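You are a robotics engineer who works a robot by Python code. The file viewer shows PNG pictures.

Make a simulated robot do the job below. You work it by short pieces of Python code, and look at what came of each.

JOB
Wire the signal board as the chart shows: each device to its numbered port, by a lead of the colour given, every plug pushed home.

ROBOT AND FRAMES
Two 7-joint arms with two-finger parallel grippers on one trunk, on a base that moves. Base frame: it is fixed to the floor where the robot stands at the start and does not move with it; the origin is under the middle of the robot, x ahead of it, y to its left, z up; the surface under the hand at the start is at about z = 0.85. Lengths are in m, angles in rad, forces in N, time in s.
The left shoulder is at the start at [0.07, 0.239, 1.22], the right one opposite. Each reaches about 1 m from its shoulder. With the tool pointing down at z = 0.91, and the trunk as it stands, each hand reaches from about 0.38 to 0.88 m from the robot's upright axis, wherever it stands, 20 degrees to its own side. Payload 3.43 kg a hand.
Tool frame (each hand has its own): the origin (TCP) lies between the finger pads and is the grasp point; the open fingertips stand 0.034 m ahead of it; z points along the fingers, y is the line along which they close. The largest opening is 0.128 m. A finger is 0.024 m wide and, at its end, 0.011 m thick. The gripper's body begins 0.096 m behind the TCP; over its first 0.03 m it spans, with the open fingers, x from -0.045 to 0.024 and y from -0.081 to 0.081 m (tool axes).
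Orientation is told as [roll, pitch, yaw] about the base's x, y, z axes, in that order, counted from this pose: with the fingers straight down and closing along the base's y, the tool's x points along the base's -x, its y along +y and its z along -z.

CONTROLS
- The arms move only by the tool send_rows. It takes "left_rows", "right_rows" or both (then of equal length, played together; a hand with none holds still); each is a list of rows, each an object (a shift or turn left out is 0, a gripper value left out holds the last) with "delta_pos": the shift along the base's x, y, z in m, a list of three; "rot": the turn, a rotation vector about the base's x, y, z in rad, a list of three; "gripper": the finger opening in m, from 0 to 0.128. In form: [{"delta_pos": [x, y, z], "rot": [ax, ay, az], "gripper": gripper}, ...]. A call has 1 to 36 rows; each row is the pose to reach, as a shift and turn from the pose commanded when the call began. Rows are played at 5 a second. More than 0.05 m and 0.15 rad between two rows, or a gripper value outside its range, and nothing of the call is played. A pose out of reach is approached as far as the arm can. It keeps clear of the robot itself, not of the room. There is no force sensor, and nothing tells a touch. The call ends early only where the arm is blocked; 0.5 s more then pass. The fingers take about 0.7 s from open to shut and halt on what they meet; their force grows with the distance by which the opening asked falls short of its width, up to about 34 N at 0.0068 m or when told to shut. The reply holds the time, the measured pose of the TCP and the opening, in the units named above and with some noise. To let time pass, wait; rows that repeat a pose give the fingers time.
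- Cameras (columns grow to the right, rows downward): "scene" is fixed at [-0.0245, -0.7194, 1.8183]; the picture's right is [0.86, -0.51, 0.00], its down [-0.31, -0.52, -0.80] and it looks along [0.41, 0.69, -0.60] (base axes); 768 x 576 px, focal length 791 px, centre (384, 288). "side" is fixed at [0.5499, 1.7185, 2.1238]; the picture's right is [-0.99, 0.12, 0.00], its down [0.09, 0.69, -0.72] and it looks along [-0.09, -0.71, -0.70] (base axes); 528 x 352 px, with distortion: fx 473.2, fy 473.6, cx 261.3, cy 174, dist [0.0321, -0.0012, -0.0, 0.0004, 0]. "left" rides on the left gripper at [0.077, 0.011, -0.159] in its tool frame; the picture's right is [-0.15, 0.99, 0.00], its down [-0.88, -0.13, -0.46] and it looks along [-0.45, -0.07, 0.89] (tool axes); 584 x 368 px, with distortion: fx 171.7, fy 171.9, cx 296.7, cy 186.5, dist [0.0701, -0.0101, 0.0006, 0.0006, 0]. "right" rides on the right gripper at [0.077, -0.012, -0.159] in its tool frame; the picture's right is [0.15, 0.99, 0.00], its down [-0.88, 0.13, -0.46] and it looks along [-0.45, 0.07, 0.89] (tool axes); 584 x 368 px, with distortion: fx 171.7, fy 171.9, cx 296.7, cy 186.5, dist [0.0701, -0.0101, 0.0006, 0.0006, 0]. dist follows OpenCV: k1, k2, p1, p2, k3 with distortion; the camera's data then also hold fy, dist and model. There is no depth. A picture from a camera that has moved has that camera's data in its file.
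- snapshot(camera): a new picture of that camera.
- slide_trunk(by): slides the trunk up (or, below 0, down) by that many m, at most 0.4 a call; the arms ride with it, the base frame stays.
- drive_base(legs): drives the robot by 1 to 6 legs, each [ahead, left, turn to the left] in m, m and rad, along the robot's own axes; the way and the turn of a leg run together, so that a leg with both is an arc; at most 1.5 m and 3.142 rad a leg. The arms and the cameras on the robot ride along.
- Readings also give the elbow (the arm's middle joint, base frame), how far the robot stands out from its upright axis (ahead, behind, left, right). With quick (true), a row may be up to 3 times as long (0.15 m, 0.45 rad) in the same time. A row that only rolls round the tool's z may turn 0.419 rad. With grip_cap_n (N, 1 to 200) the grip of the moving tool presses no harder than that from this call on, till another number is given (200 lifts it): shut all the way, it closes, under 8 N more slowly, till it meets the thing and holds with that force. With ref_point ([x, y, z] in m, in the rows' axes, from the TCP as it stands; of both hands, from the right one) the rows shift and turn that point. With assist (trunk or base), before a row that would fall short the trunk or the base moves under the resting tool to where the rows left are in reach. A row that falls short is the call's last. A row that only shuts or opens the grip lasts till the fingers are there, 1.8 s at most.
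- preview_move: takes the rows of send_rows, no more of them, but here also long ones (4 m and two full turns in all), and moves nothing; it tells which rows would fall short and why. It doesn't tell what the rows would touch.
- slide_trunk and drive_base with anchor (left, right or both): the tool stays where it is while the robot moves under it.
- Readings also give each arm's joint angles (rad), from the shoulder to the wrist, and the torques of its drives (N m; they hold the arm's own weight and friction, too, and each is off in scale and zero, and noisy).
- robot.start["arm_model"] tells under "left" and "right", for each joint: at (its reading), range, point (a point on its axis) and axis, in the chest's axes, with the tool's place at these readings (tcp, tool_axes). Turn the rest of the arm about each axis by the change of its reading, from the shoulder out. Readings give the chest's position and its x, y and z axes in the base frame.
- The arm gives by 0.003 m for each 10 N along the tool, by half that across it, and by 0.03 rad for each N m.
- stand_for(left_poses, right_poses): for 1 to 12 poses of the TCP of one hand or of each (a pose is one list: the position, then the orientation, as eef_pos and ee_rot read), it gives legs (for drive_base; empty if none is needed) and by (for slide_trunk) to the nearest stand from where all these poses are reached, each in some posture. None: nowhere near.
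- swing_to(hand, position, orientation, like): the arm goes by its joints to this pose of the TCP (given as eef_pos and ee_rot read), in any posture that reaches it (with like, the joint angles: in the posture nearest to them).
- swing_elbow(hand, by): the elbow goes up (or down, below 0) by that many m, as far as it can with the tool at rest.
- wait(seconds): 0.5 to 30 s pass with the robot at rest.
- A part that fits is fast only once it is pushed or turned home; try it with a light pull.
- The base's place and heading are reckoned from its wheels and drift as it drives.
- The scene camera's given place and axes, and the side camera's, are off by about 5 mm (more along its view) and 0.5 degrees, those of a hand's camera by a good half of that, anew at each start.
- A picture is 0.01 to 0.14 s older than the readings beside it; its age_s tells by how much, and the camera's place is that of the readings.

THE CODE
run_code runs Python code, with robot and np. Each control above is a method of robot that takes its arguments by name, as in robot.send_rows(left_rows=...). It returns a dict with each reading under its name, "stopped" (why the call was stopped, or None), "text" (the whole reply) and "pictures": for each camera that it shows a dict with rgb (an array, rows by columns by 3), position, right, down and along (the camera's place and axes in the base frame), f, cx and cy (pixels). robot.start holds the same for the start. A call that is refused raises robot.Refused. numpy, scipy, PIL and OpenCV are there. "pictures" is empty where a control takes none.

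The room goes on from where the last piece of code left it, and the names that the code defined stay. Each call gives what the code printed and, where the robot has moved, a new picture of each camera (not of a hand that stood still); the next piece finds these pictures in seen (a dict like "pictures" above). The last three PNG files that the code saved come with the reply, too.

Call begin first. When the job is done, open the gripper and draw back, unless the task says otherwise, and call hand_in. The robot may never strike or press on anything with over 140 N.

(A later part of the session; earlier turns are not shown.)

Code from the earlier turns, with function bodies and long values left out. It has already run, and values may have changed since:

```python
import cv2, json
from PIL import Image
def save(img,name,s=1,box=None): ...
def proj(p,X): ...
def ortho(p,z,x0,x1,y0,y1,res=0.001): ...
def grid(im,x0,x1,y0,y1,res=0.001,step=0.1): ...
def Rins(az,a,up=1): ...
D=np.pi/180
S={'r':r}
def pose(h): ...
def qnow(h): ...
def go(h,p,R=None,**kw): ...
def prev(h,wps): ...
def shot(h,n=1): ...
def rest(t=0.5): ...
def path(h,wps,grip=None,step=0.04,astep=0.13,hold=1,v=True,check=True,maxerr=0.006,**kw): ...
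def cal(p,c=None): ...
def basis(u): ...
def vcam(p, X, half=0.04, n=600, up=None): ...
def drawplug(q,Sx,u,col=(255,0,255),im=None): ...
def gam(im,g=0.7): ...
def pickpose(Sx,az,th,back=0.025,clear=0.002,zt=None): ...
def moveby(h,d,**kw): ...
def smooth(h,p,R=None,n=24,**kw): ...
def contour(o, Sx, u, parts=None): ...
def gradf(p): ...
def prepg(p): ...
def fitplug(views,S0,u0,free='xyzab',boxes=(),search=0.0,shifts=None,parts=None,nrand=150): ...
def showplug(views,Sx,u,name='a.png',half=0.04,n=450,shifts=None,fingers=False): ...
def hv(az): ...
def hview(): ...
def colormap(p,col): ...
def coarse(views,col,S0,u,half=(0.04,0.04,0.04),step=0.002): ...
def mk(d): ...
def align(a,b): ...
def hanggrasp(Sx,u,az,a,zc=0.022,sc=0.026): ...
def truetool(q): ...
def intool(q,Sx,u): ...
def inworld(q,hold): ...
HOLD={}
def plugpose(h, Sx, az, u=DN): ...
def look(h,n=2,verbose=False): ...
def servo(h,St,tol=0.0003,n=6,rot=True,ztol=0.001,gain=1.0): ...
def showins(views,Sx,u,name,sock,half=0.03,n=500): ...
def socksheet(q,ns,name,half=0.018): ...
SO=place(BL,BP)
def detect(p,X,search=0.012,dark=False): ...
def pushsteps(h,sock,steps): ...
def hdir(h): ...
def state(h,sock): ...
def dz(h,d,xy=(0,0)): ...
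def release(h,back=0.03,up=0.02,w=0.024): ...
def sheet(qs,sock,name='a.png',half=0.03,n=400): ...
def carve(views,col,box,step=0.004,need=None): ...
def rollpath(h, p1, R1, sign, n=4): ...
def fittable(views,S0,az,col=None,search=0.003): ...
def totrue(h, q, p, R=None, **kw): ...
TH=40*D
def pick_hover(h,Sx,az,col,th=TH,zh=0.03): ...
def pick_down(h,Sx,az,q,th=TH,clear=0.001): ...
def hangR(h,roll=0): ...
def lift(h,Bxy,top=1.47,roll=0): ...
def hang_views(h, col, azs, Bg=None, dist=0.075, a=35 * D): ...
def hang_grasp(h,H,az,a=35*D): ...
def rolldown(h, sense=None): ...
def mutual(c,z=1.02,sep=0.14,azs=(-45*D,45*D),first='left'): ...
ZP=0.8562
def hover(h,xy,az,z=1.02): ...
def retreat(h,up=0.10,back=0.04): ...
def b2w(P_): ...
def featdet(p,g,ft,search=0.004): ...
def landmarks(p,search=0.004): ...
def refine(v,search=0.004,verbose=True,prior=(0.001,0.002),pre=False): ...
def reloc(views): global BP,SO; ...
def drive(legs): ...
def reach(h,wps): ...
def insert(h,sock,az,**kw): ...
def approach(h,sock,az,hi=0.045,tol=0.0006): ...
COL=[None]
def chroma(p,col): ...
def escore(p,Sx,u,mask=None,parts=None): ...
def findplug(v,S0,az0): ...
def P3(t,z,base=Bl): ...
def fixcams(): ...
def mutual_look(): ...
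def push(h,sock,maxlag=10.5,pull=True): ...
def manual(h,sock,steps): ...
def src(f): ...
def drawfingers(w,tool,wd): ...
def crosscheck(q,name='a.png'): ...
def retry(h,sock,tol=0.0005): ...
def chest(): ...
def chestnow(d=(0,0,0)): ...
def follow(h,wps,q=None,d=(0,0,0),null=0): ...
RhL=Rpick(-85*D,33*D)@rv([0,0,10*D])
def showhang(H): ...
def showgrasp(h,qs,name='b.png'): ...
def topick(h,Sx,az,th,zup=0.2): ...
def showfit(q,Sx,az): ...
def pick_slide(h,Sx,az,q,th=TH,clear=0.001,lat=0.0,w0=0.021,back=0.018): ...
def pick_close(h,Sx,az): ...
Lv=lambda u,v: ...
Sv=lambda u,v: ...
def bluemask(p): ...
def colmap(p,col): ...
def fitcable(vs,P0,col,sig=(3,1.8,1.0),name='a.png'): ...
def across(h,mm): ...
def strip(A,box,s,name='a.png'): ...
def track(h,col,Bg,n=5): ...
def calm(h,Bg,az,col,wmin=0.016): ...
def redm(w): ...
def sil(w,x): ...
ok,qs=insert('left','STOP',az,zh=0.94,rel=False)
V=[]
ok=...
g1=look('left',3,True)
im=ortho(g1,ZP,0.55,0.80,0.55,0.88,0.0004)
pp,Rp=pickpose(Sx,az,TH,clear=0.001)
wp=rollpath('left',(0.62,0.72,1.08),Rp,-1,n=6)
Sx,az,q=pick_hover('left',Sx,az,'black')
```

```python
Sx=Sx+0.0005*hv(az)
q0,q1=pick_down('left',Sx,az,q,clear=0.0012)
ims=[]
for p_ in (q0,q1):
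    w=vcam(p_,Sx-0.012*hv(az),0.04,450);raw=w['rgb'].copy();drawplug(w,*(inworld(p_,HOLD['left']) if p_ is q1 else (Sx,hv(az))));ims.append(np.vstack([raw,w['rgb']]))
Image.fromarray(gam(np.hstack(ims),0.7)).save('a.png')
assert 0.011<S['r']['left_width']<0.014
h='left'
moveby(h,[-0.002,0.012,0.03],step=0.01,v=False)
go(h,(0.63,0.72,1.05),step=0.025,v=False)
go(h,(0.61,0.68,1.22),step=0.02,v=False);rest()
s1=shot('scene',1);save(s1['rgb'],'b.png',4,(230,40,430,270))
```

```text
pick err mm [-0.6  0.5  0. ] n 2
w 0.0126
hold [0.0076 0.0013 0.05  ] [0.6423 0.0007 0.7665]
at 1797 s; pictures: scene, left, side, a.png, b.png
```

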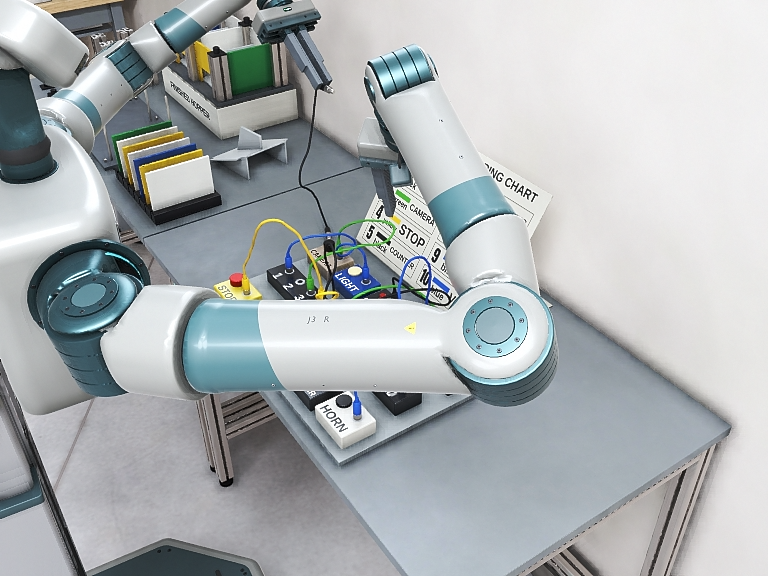

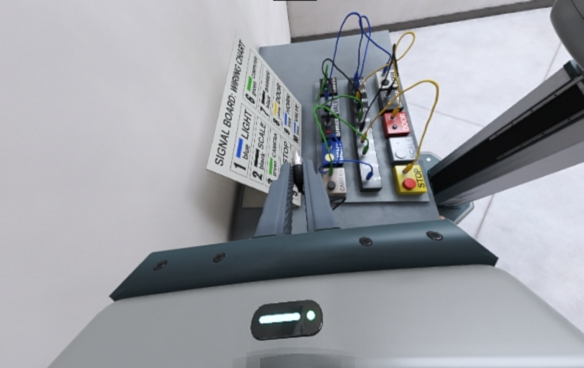

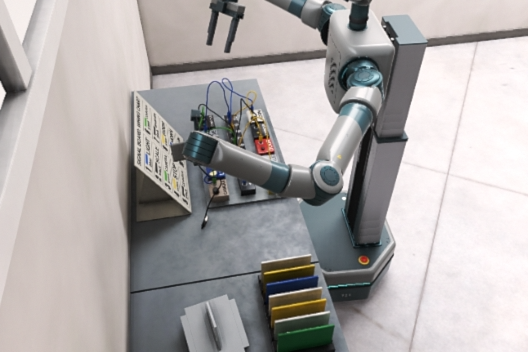

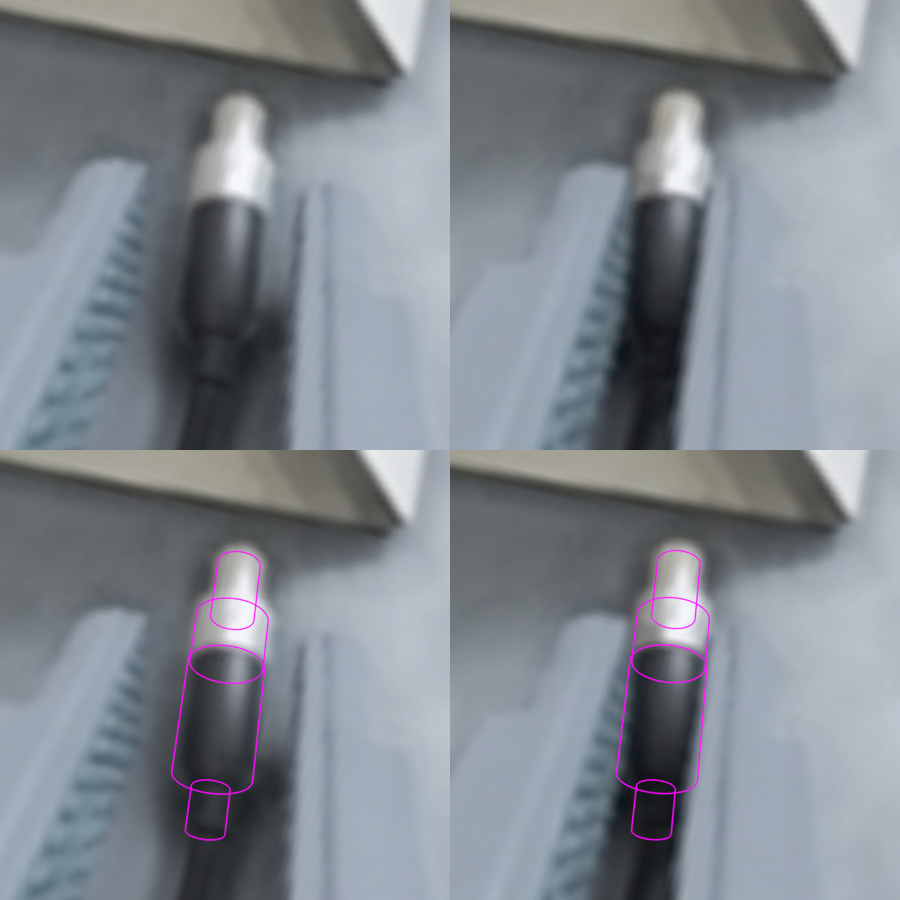

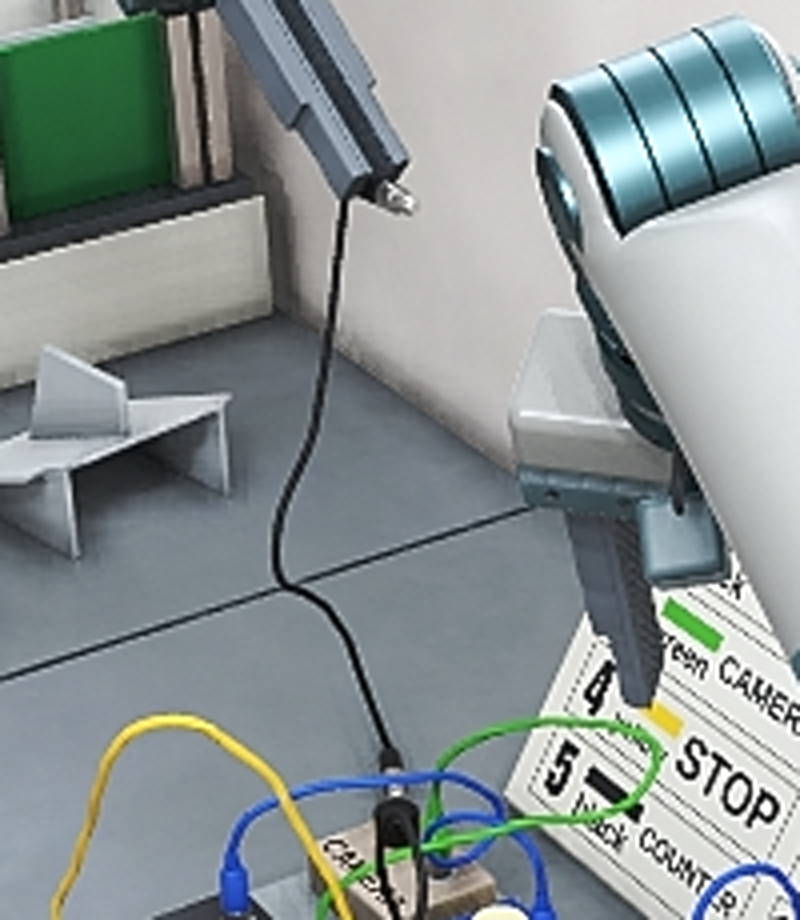

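```python
go(h,(0.60,0.635,1.27),RhL,step=0.012,astep=0.06,v=False)
go(h,(0.595,0.612,1.35),RhL,step=0.007,v=False)
smooth('left',(0.56,0.60,1.47),RhL,n=14,v=False)
smooth('left',(0.54,0.56,1.58),RhL,n=16)
drive([[-0.16,-0.02,0]])
V=[shot('right',2)]
for p_,az_,a in [((0.36,0.22,1.19),45*D,25*D),((0.35,0.33,1.17),25*D,30*D),((0.35,0.36,1.17),65*D,30*D)]:
    R_=Rins(az_,a);ok=reach('right',[(p_,R_)]);print(ok)
    if ok:
        smooth('right',p_,R_,n=10,v=False,grip=0.08);rest(0.5);V.append(shot('right',2))
reloc(V)
print(pose('left')[0],SO['p2'],SO['SCALE'])
smooth('left',(0.39,0.47,1.58),RhL,n=20)
COL[0]='black'
H=hang_views('right','black',[35*D,80*D]);showhang(H)
```

```text
left at [0.5386 0.5597 1.58  ] err mm [-1.4 -0.3  0. ] rot [-0.001  0.002  0.005] w 0.0126 q [ 2.03  0.74 -0.85  1.01  2.26 -1.92  2.43]
[-0.1841, 0.2324, -0.001] []
True
True
True
reloc [12, 18, 19, 17] [-1.4  2.7 -0.3  1.4]
reloc [12, 18, 19, 17] [-0.  -0.  -0.1  0. ]
[0.3773 0.5396 1.5797] [0.4533 0.4708 0.8915] [0.3572 0.3881 0.8913]
left at [0.3896 0.4706 1.581 ] err mm [-0.4  0.6  1. ] rot [-0.001  0.     0.001] w 0.0126 q [ 2.01  0.66 -0.85  1.08  2.24 -1.81  2.51]
refine n 10 c [-0.1 -0.3  0.5 -0.5 -0.2 -0.8] rms 0.6
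refine n 7 c [-0.3 -0.2 -0.1 -0.2  1.5  0.8] rms 0.5
hang [0.3931 0.4716 1.1306] [-0.04   -0.0118 -0.9991] coarse 0.71 offset [ 0.0035  0.001  -0.4504]
at 1849 s; pictures: scene, right, left, side, a.png
```

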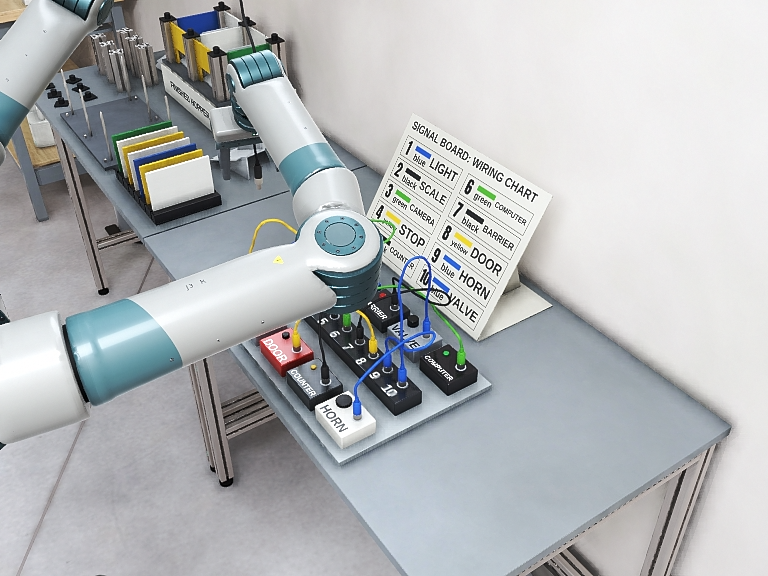

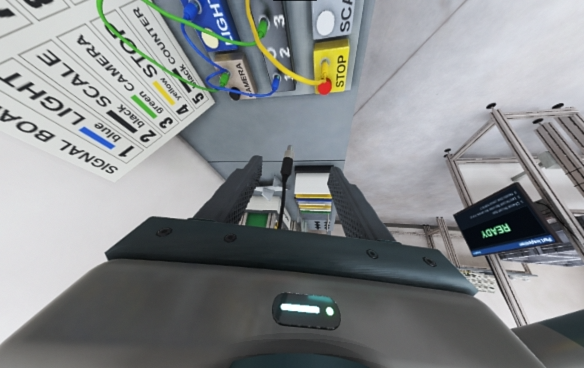

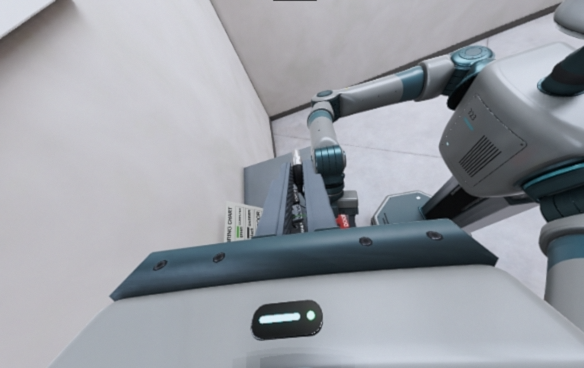

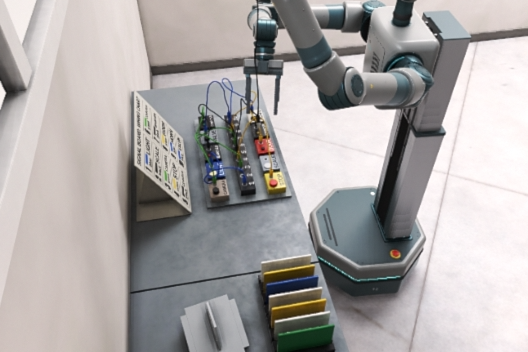

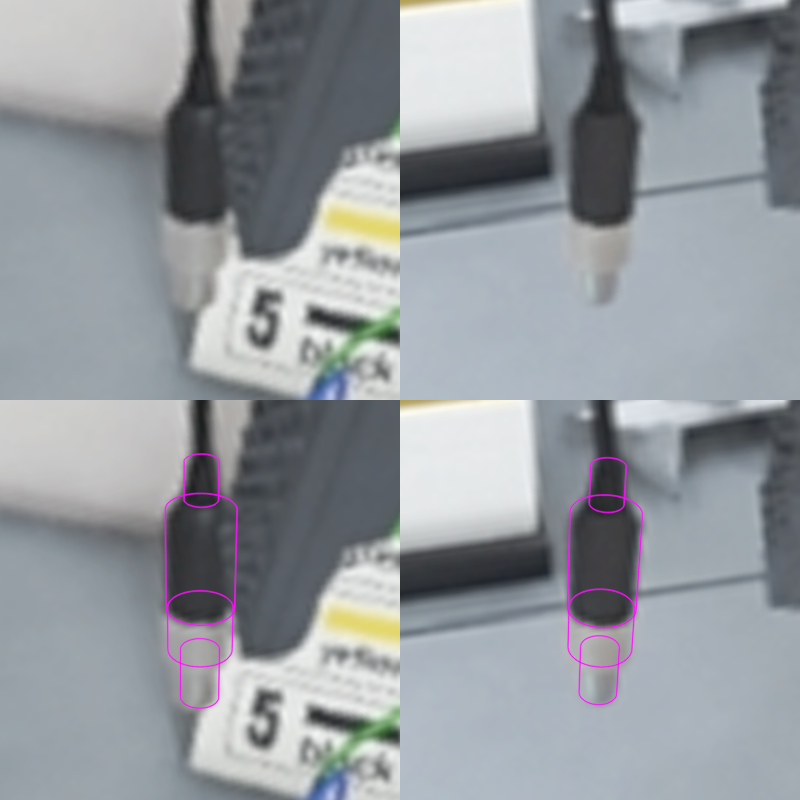

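```python
ql=cal(shot('left',3));ims=[]
for p_ in (q1,ql):
    Sx_,u_=inworld(p_,HOLD['left']);uv=proj(p_,Sx_);print(uv)
    im=p_['rgb'][130:250,250:345];ims.append(cv2.resize(im,None,fx=6,fy=6,interpolation=cv2.INTER_CUBIC))
Image.fromarray(gam(np.hstack(ims),0.7)).save('a.png')
print(S['r']['left_width'],track('right','black',H['S']).T)
sv,sd=fixcams();save(sv['rgb'],'b.png',4,(180,0,330,220))
```

```text
[296.096  159.9411]
[296.096  159.9411]
0.0126 [[35.5 36.2 36.2 36.3 35.7]
 [50.9 50.9 50.9 50.9 50.9]]
at 1852 s; pictures: scene, side, a.png, b.png
```

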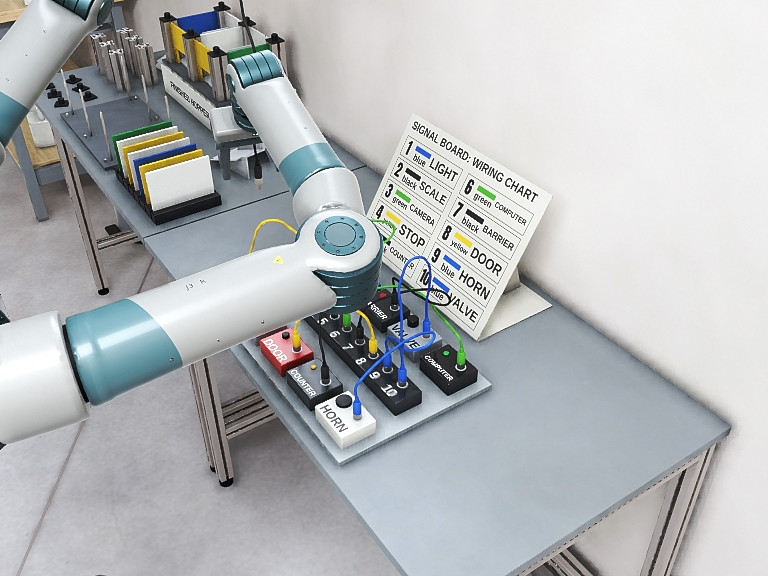

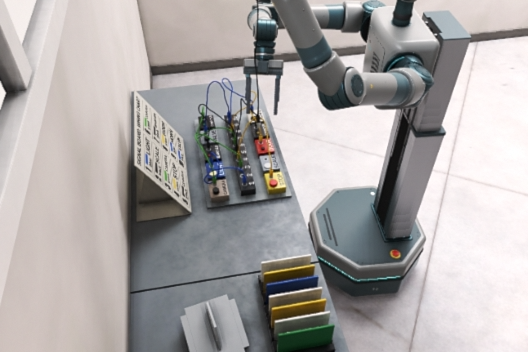

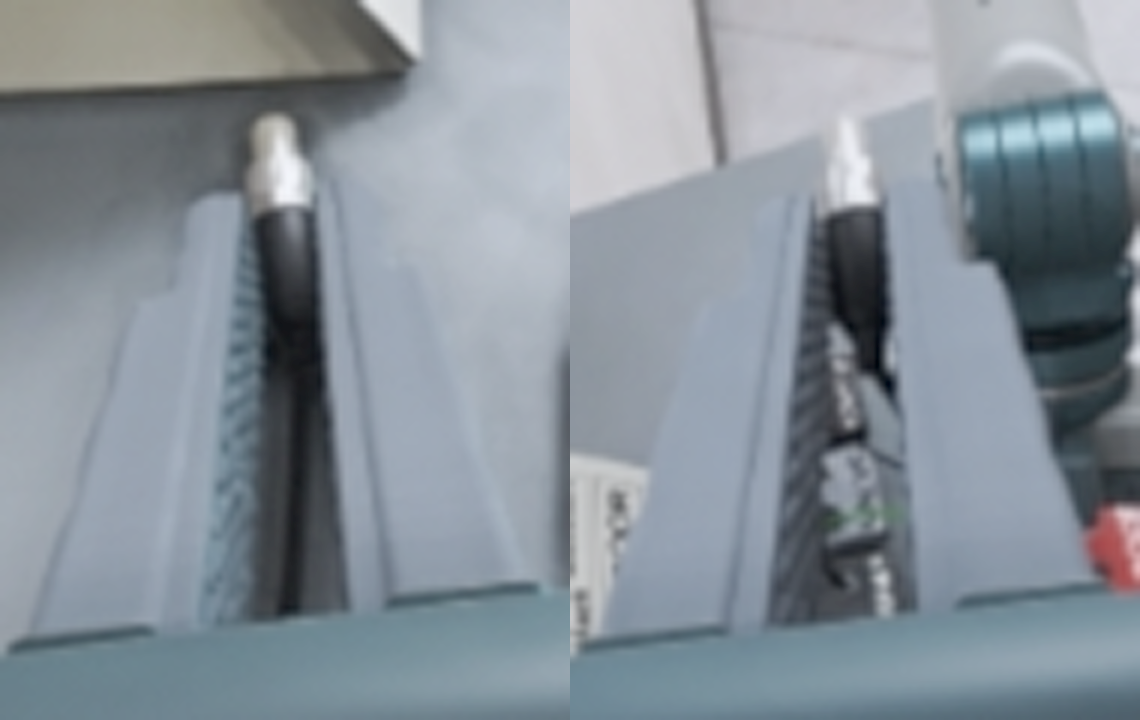

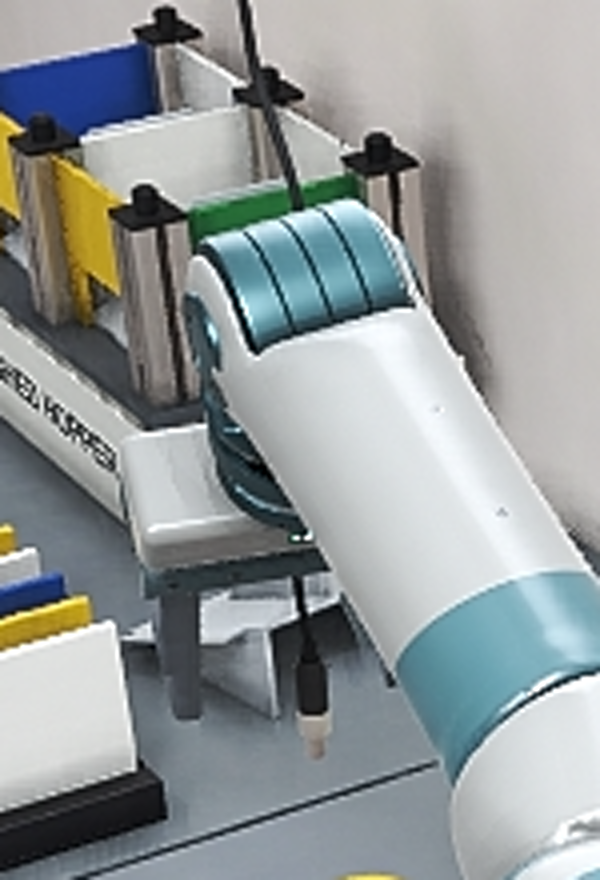

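```python
H=hang_views('right','black',[80*D,30*D],Bg=H['S'].copy());showhang(H)
```

```text
refine n 14 c [-0.   0.7 -0.5  1.1  1.6  0.1] rms 0.7
refine n 19 c [-0.9 -0.2  1.  -0.   1.2  0.1] rms 0.6
hang [0.3925 0.4715 1.1309] [-0.0585 -0.0055 -0.9983] coarse 0.96 offset [ 0.0029  0.0009 -0.4501]
at 1871 s; pictures: scene, right, side, a.png
```

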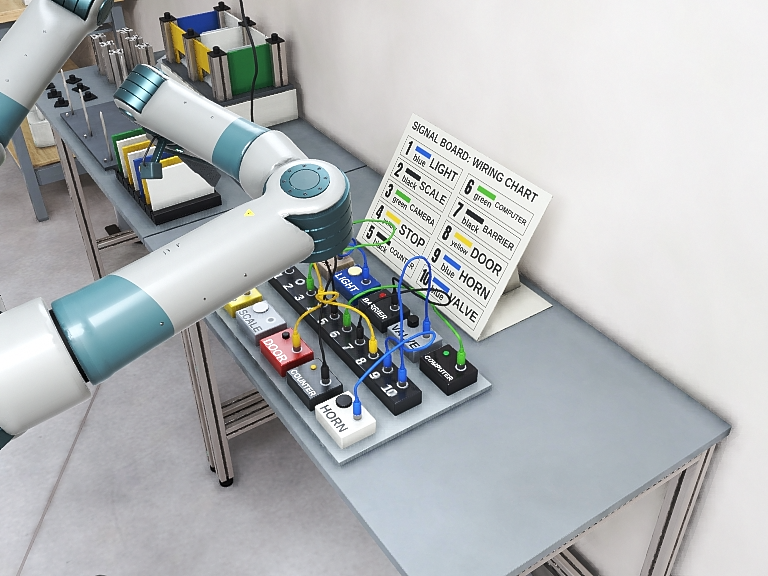

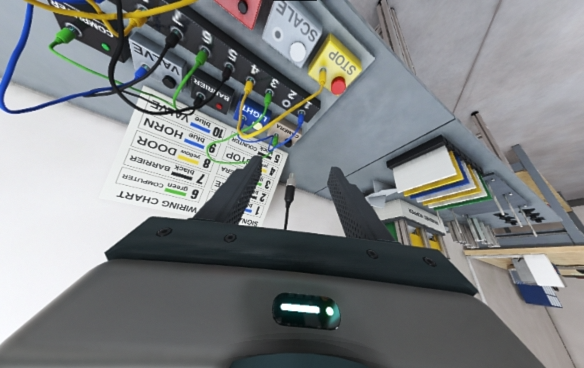

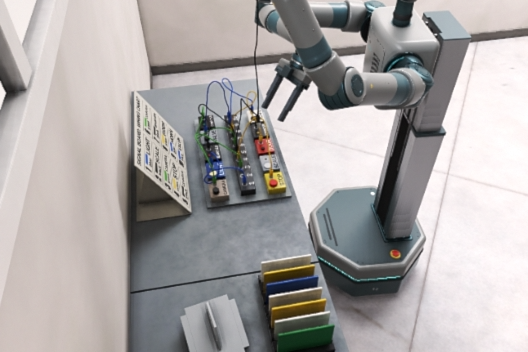

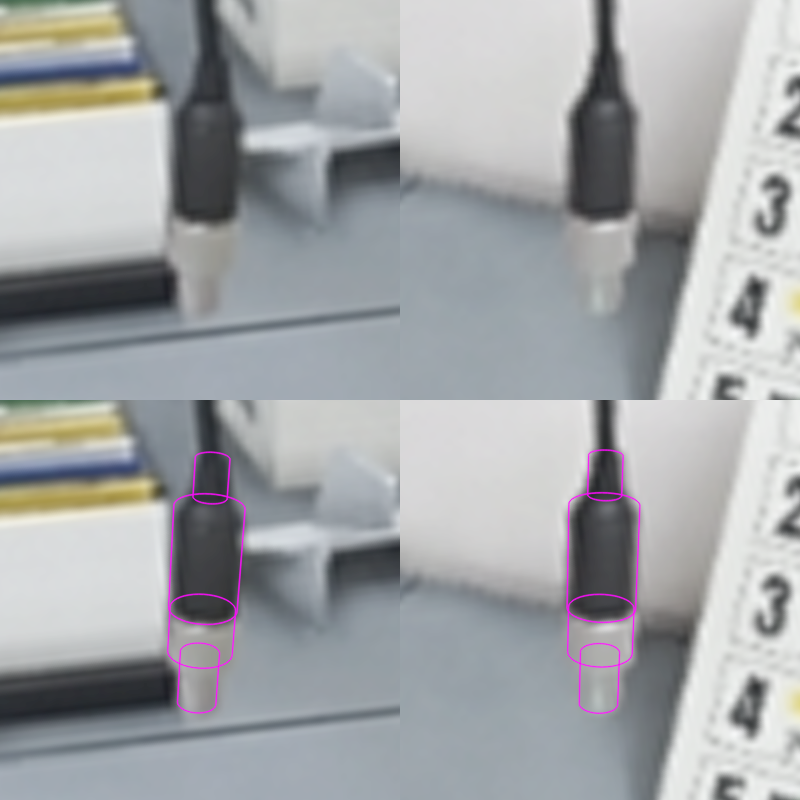

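```python
q0,q1=hang_grasp('right',H,50*D);showgrasp('right',(q0,q1))
assert 0.011<S['r']['right_width']<0.014
rolldown('left')
COL[0]=None
q=mutual((0.40,0.52),z=1.115,first='right');crosscheck(q,'b.png')
P0=[SO['STOP']+[0,0,0.043],(0.35,0.48,0.98),(0.355,0.46,1.03),(0.37,0.43,1.075),(0.40,0.40,1.085),(0.435,0.385,1.05),(0.455,0.38,0.99),SO['p4']+[0,0,0.043]]
vs=[q['left'],H['HV'][0],H['HV'][1],refine(V[1],verbose=False),refine(V[2],verbose=False),refine(V[3],verbose=False)]
C4=fitcable(vs,P0,'yellow',sig=(8,5,3,1.8,1.0),name='c.png');print(C4[::8].round(3))
```

```text
refine n 8 c [-0.2  0.5 -0.2  0.6  0.9 -0.9] rms 0.8
in tool [0.0154 0.0005 0.0436] [0.5679 0.0004 0.8231] refit mm [ 0.1  0.1 -0.1]
w 0.0122
left at [0.4276 0.621  1.2946] err mm [-0.9 -1.2 -0.2] rot [0.003 0.008 0.   ] w 0.0126 q [ 1.53  1.   -0.82  1.39  2.01 -1.83 -0.77]
refine n 13 c [ 0.2  0.5  0.3  0.3 -1.2  0.2] rms 0.3
refine n 9 c [-0.1  0.5  0.5  1.2  0.7 -1.4] rms 1.0
left fit minus hold (tool mm) [0.2 1.  0.3]
right fit minus hold (tool mm) [ 0.1 -0.1 -0.4]
length 0.5085692905257141
[[0.348 0.488 0.934]
 [0.361 0.494 0.895]
 [0.367 0.499 0.875]
 [0.363 0.499 0.888]
 [0.352 0.49  0.918]
 [0.342 0.467 0.944]
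 [0.336 0.441 0.967]
 [0.338 0.428 1.   ]
 [0.348 0.425 1.04 ]
 [0.368 0.417 1.071]
 [0.393 0.401 1.084]
 [0.416 0.387 1.072]
 [0.433 0.381 1.039]
 [0.446 0.38  1.   ]
 [0.455 0.381 0.964]]
at 1889 s; pictures: scene, right, left, side, a.png, b.png, c.png
```

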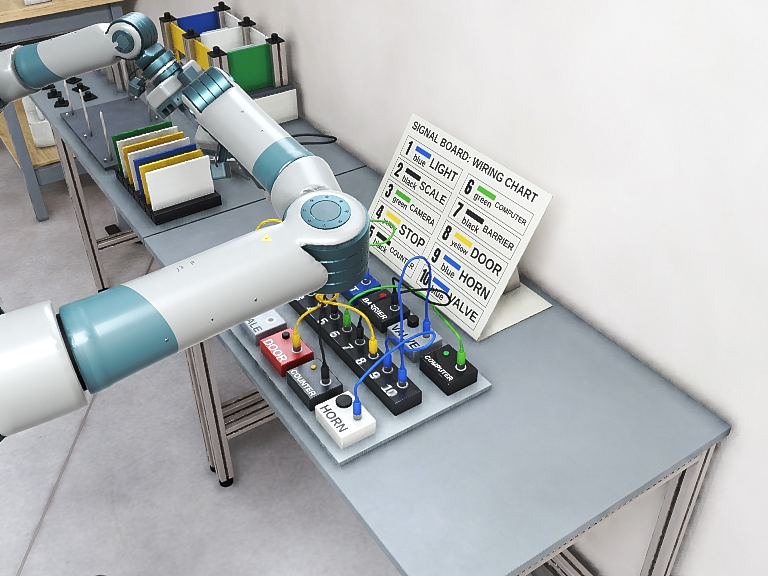

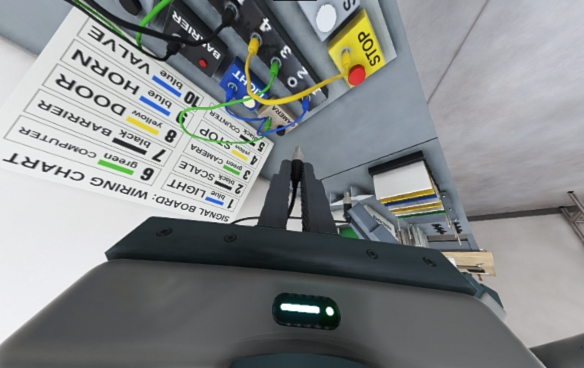

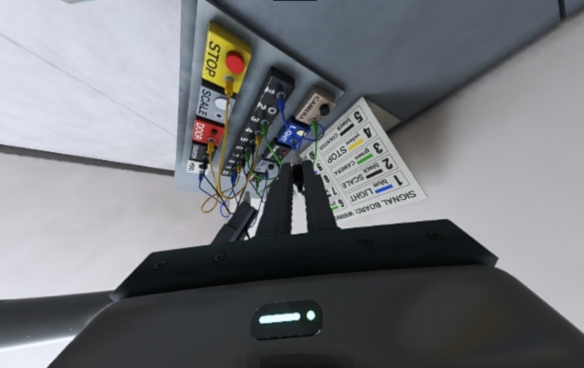

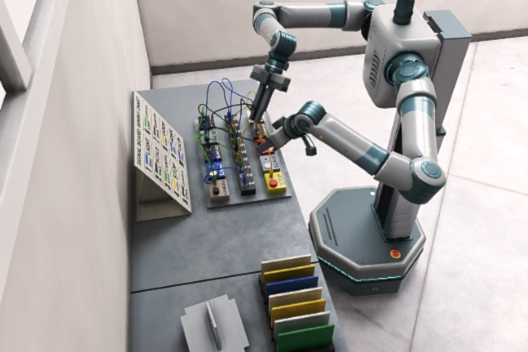

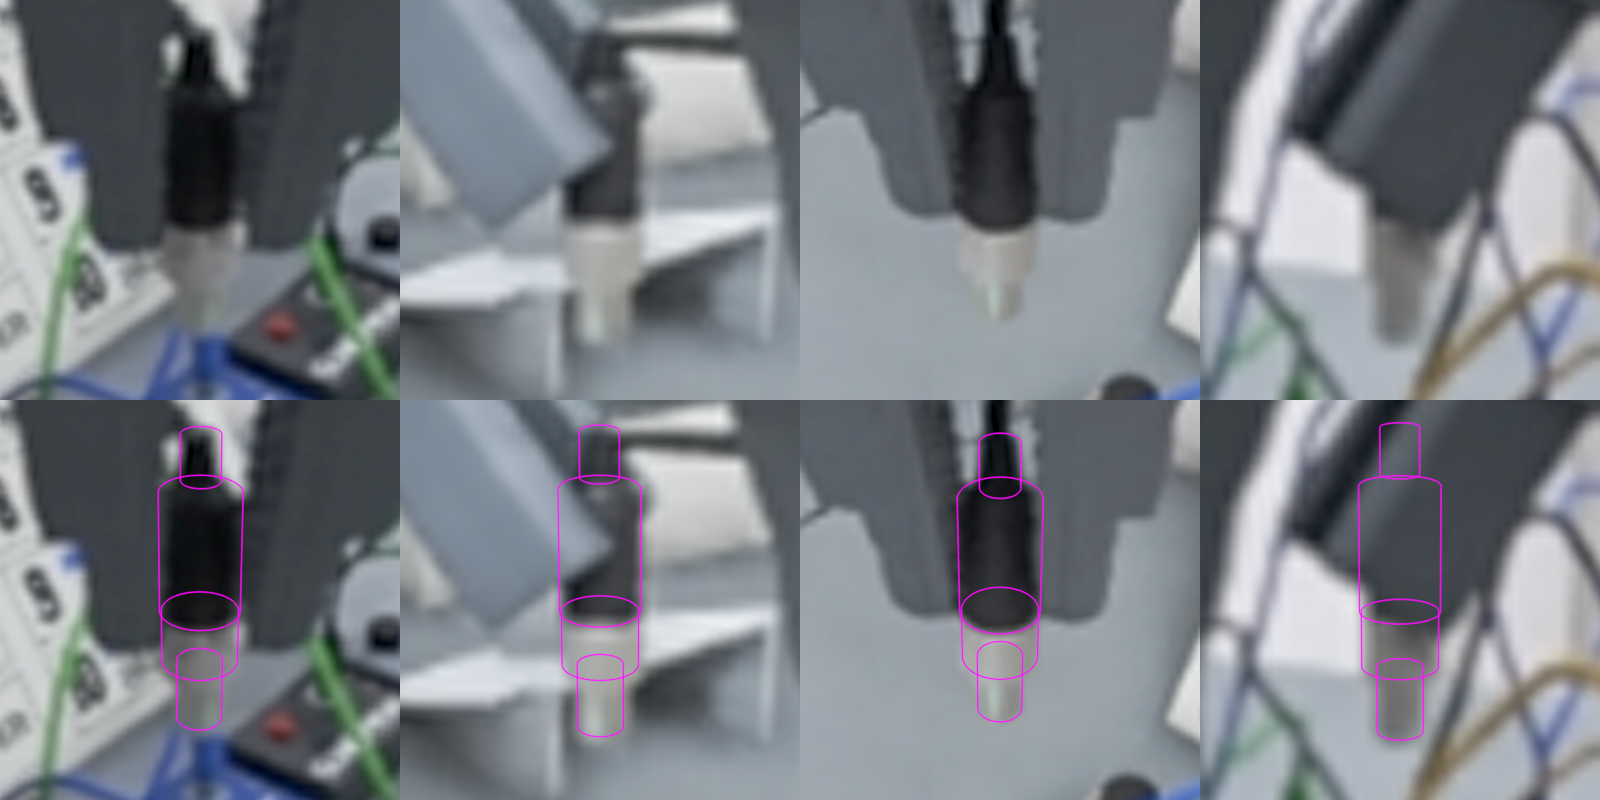

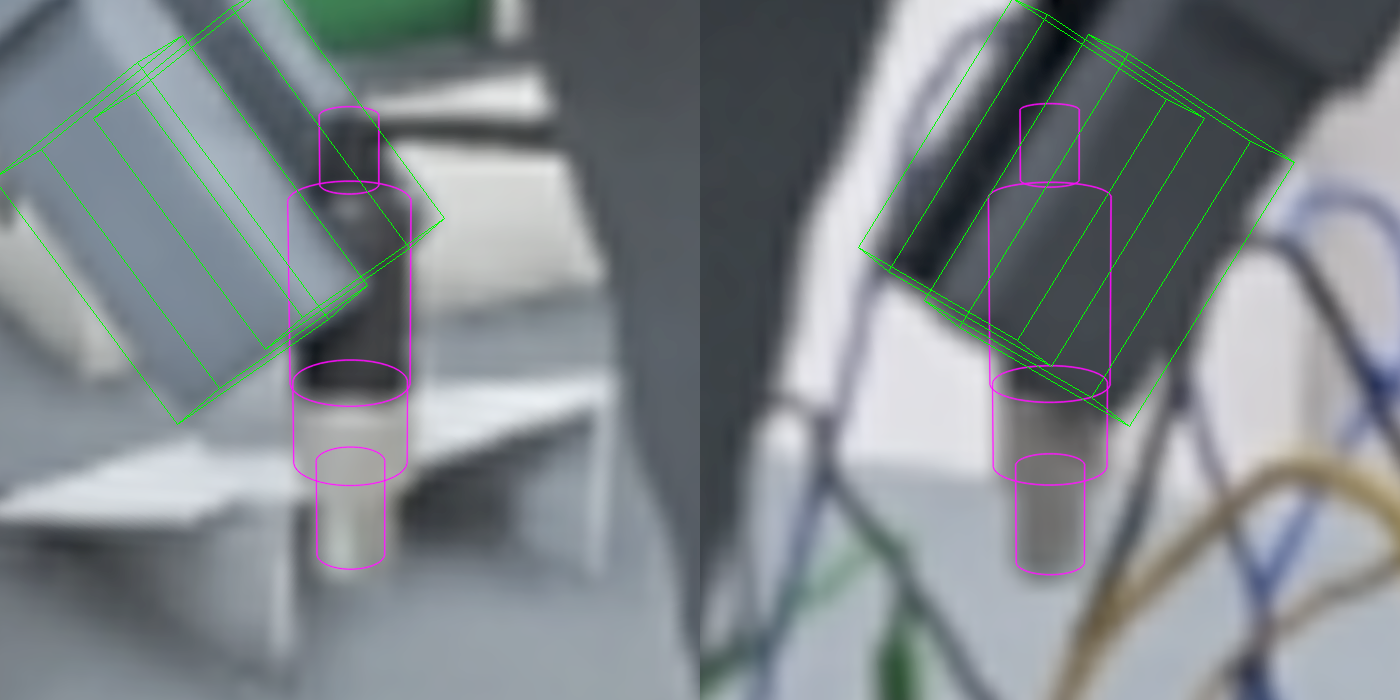

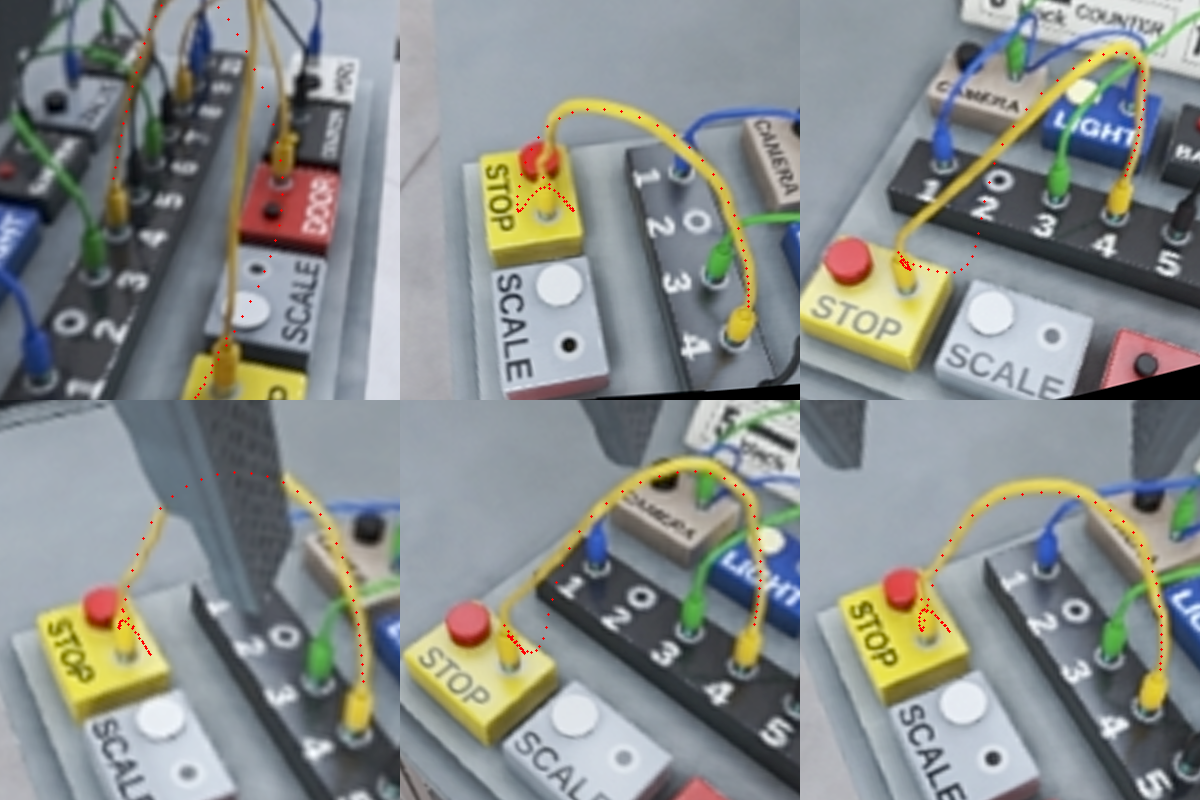

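```python
sv,sd=fixcams();c=np.array([0.47,0.52,1.18])
Image.fromarray(gam(np.vstack([np.hstack([vcam(p_,c,0.17,600)['rgb'] for p_ in pr]) for pr in ((sv,sd),(q['left'],q['right']))]),0.7)).save('a.png')
print(np.round(S['r']['left_joint torques'],1))
```

```text
[15.2  7.2 10.   2.6 -0.2  0.9  0.4]
at 1889 s; pictures: a.png
```

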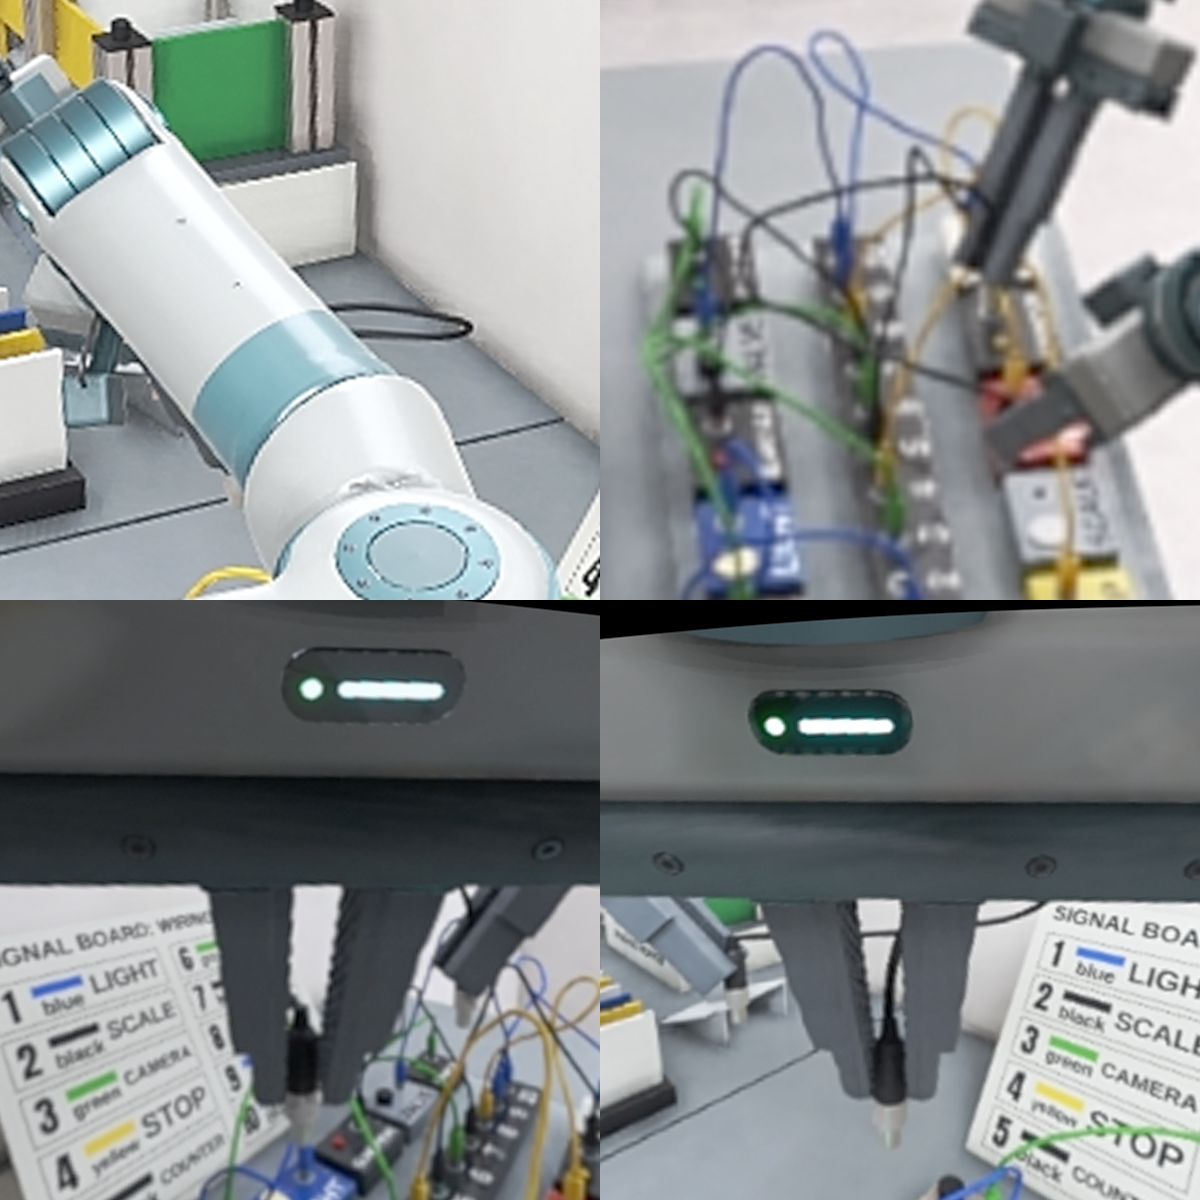

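```python
az=-24*D
print(prev('left',[plugpose('left',SO['p2']+[0,0,0.2],az),plugpose('left',SO['p2']-[0,0,0.012],az)]))
print(prev('right',[plugpose('right',(0.33,0.32,1.12),30*D),plugpose('right',SO['SCALE']+[-0.04,0,0.1],8*D),plugpose('right',SO['SCALE']-[0,0,0.012],8*D)]))
hover('left',(0.42,0.53),-35*D,1.115)
hover('right',(0.335,0.325),30*D,1.12)
hover('left',(0.445,0.485),az,1.04)
hover('left',SO['p2'][:2],az,0.975);rest()
qa=look('left',2,True);qb=look('right',2,True);sv,sd=fixcams()
Image.fromarray(gam(np.hstack([vcam(p_,SO['p2']+[0.0,-0.02,0.08],0.15,520)['rgb'] for p_ in (qa,qb,sd)]),0.7)).save('a.png')
```

```text
every row is in reach
every row is in reach
refine n 14 c [-1.1  1.1 -0.9  1.3  0.2  0.6] rms 0.7
refine n 18 c [0.2 0.3 1.1 0.9 1.3 0.3] rms 0.9
at 1896 s; pictures: scene, right, left, side, a.png
```

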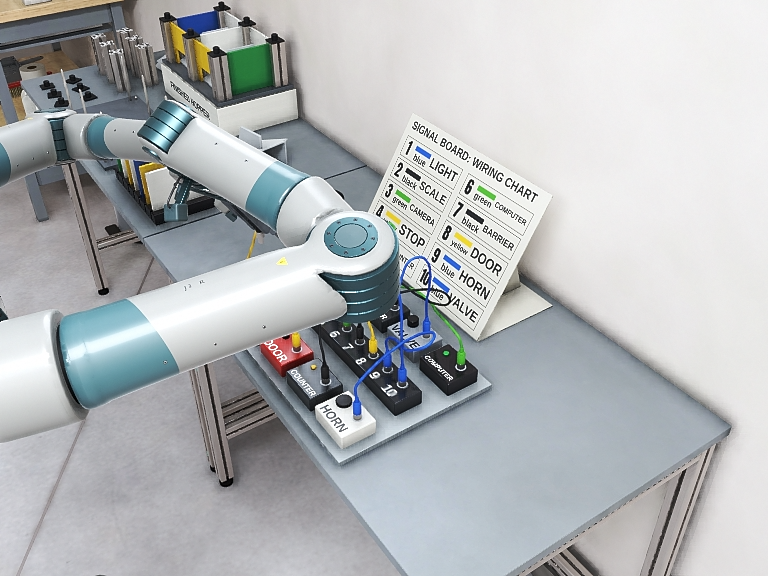

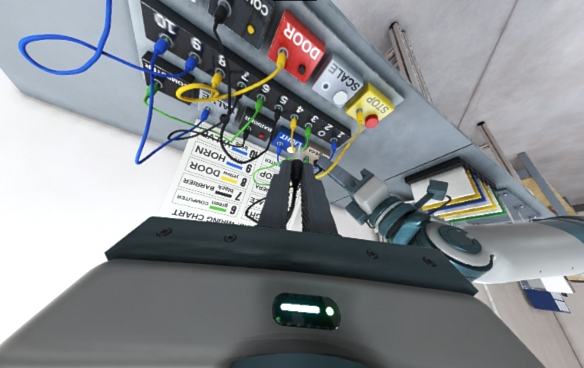

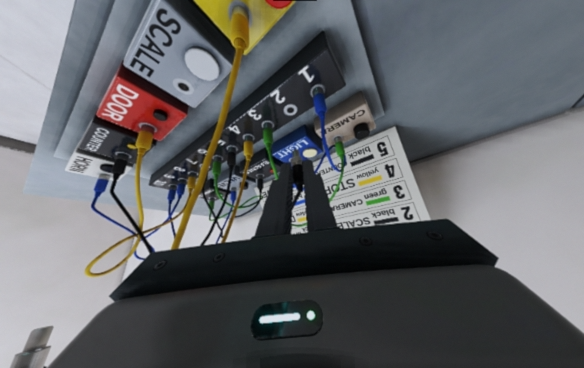

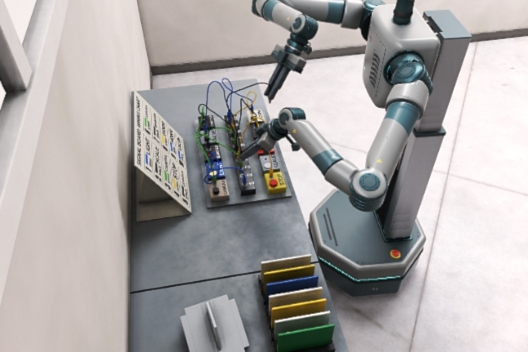

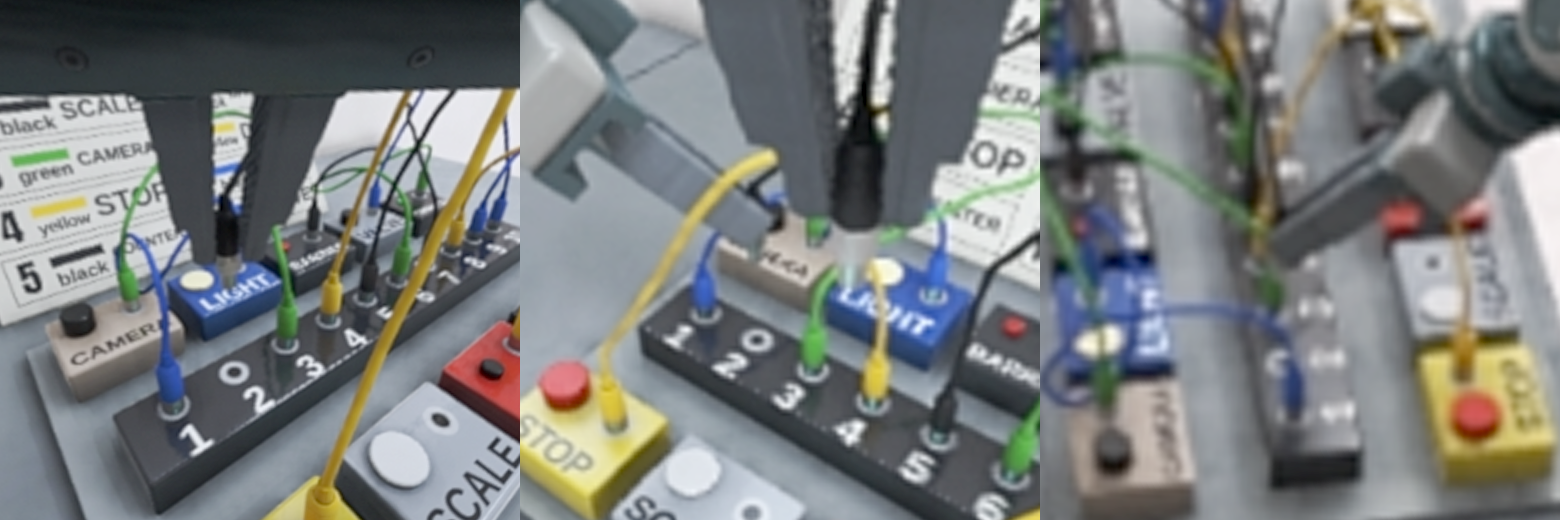

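```python
hover('right',(0.32,0.33),30*D,1.075)
ok,qs=insert('left','p2',az,zh=0.97,rel=False);print(ok)
if ok:
    qs.append(release('left',back=0.028,up=0.028,w=0.019));sheet(qs,'p2','p2.png')
```

```text
servo 0 n 12 e mm [ 0.18 -0.6  -3.82] tilt deg [ 0.2 -0. ] c [ 0.8  0.8 -0.7  1.2 -0.6 -1. ]
  servo 1 n 10 e mm [0.66 0.45 0.69] tilt deg [ 0.1 -0.1] c [ 1.3  0.8 -0.6  1.2 -0.9 -0.2]
  servo 0 n 10 e mm [ 0.66  0.45 -3.81] tilt deg [ 0.1 -0.1] c [ 1.3  0.8 -0.6  1.2 -0.9 -0.2]
  servo 1 n 12 e mm [ 1.15 -0.73 -1.01] tilt deg [ 0.1 -0. ] c [-0.4  1.8  0.3  0.6 -1.1 -0.1]
  servo 2 n 10 e mm [-0.12 -0.05  0.07] tilt deg [ 0.1 -0. ] c [ 0.6  0.6 -1.3  0.7 -0.2 -0.2]
push (height,lag) [(15.2, 0.8), (13.1, 0.7), (11.6, 1.1), (10.5, 2.1), (8.3, 1.9), (7.7, 3.3), (6.5, 4.1), (3.8, 3.4), (2.2, 3.7), (1.8, 5.4), (1.8, 7.3), (1.7, 9.2), (1.6, 11.2)] xy [ 0.8 -0.8] w 0.0126 n 11
pull: lag -1.8 moved 0.19 mm
again: height 1.6 lag 9.8
final: height 1.6 lag 1.5
True
at 1920 s; pictures: scene, right, left, side, p2.png
```

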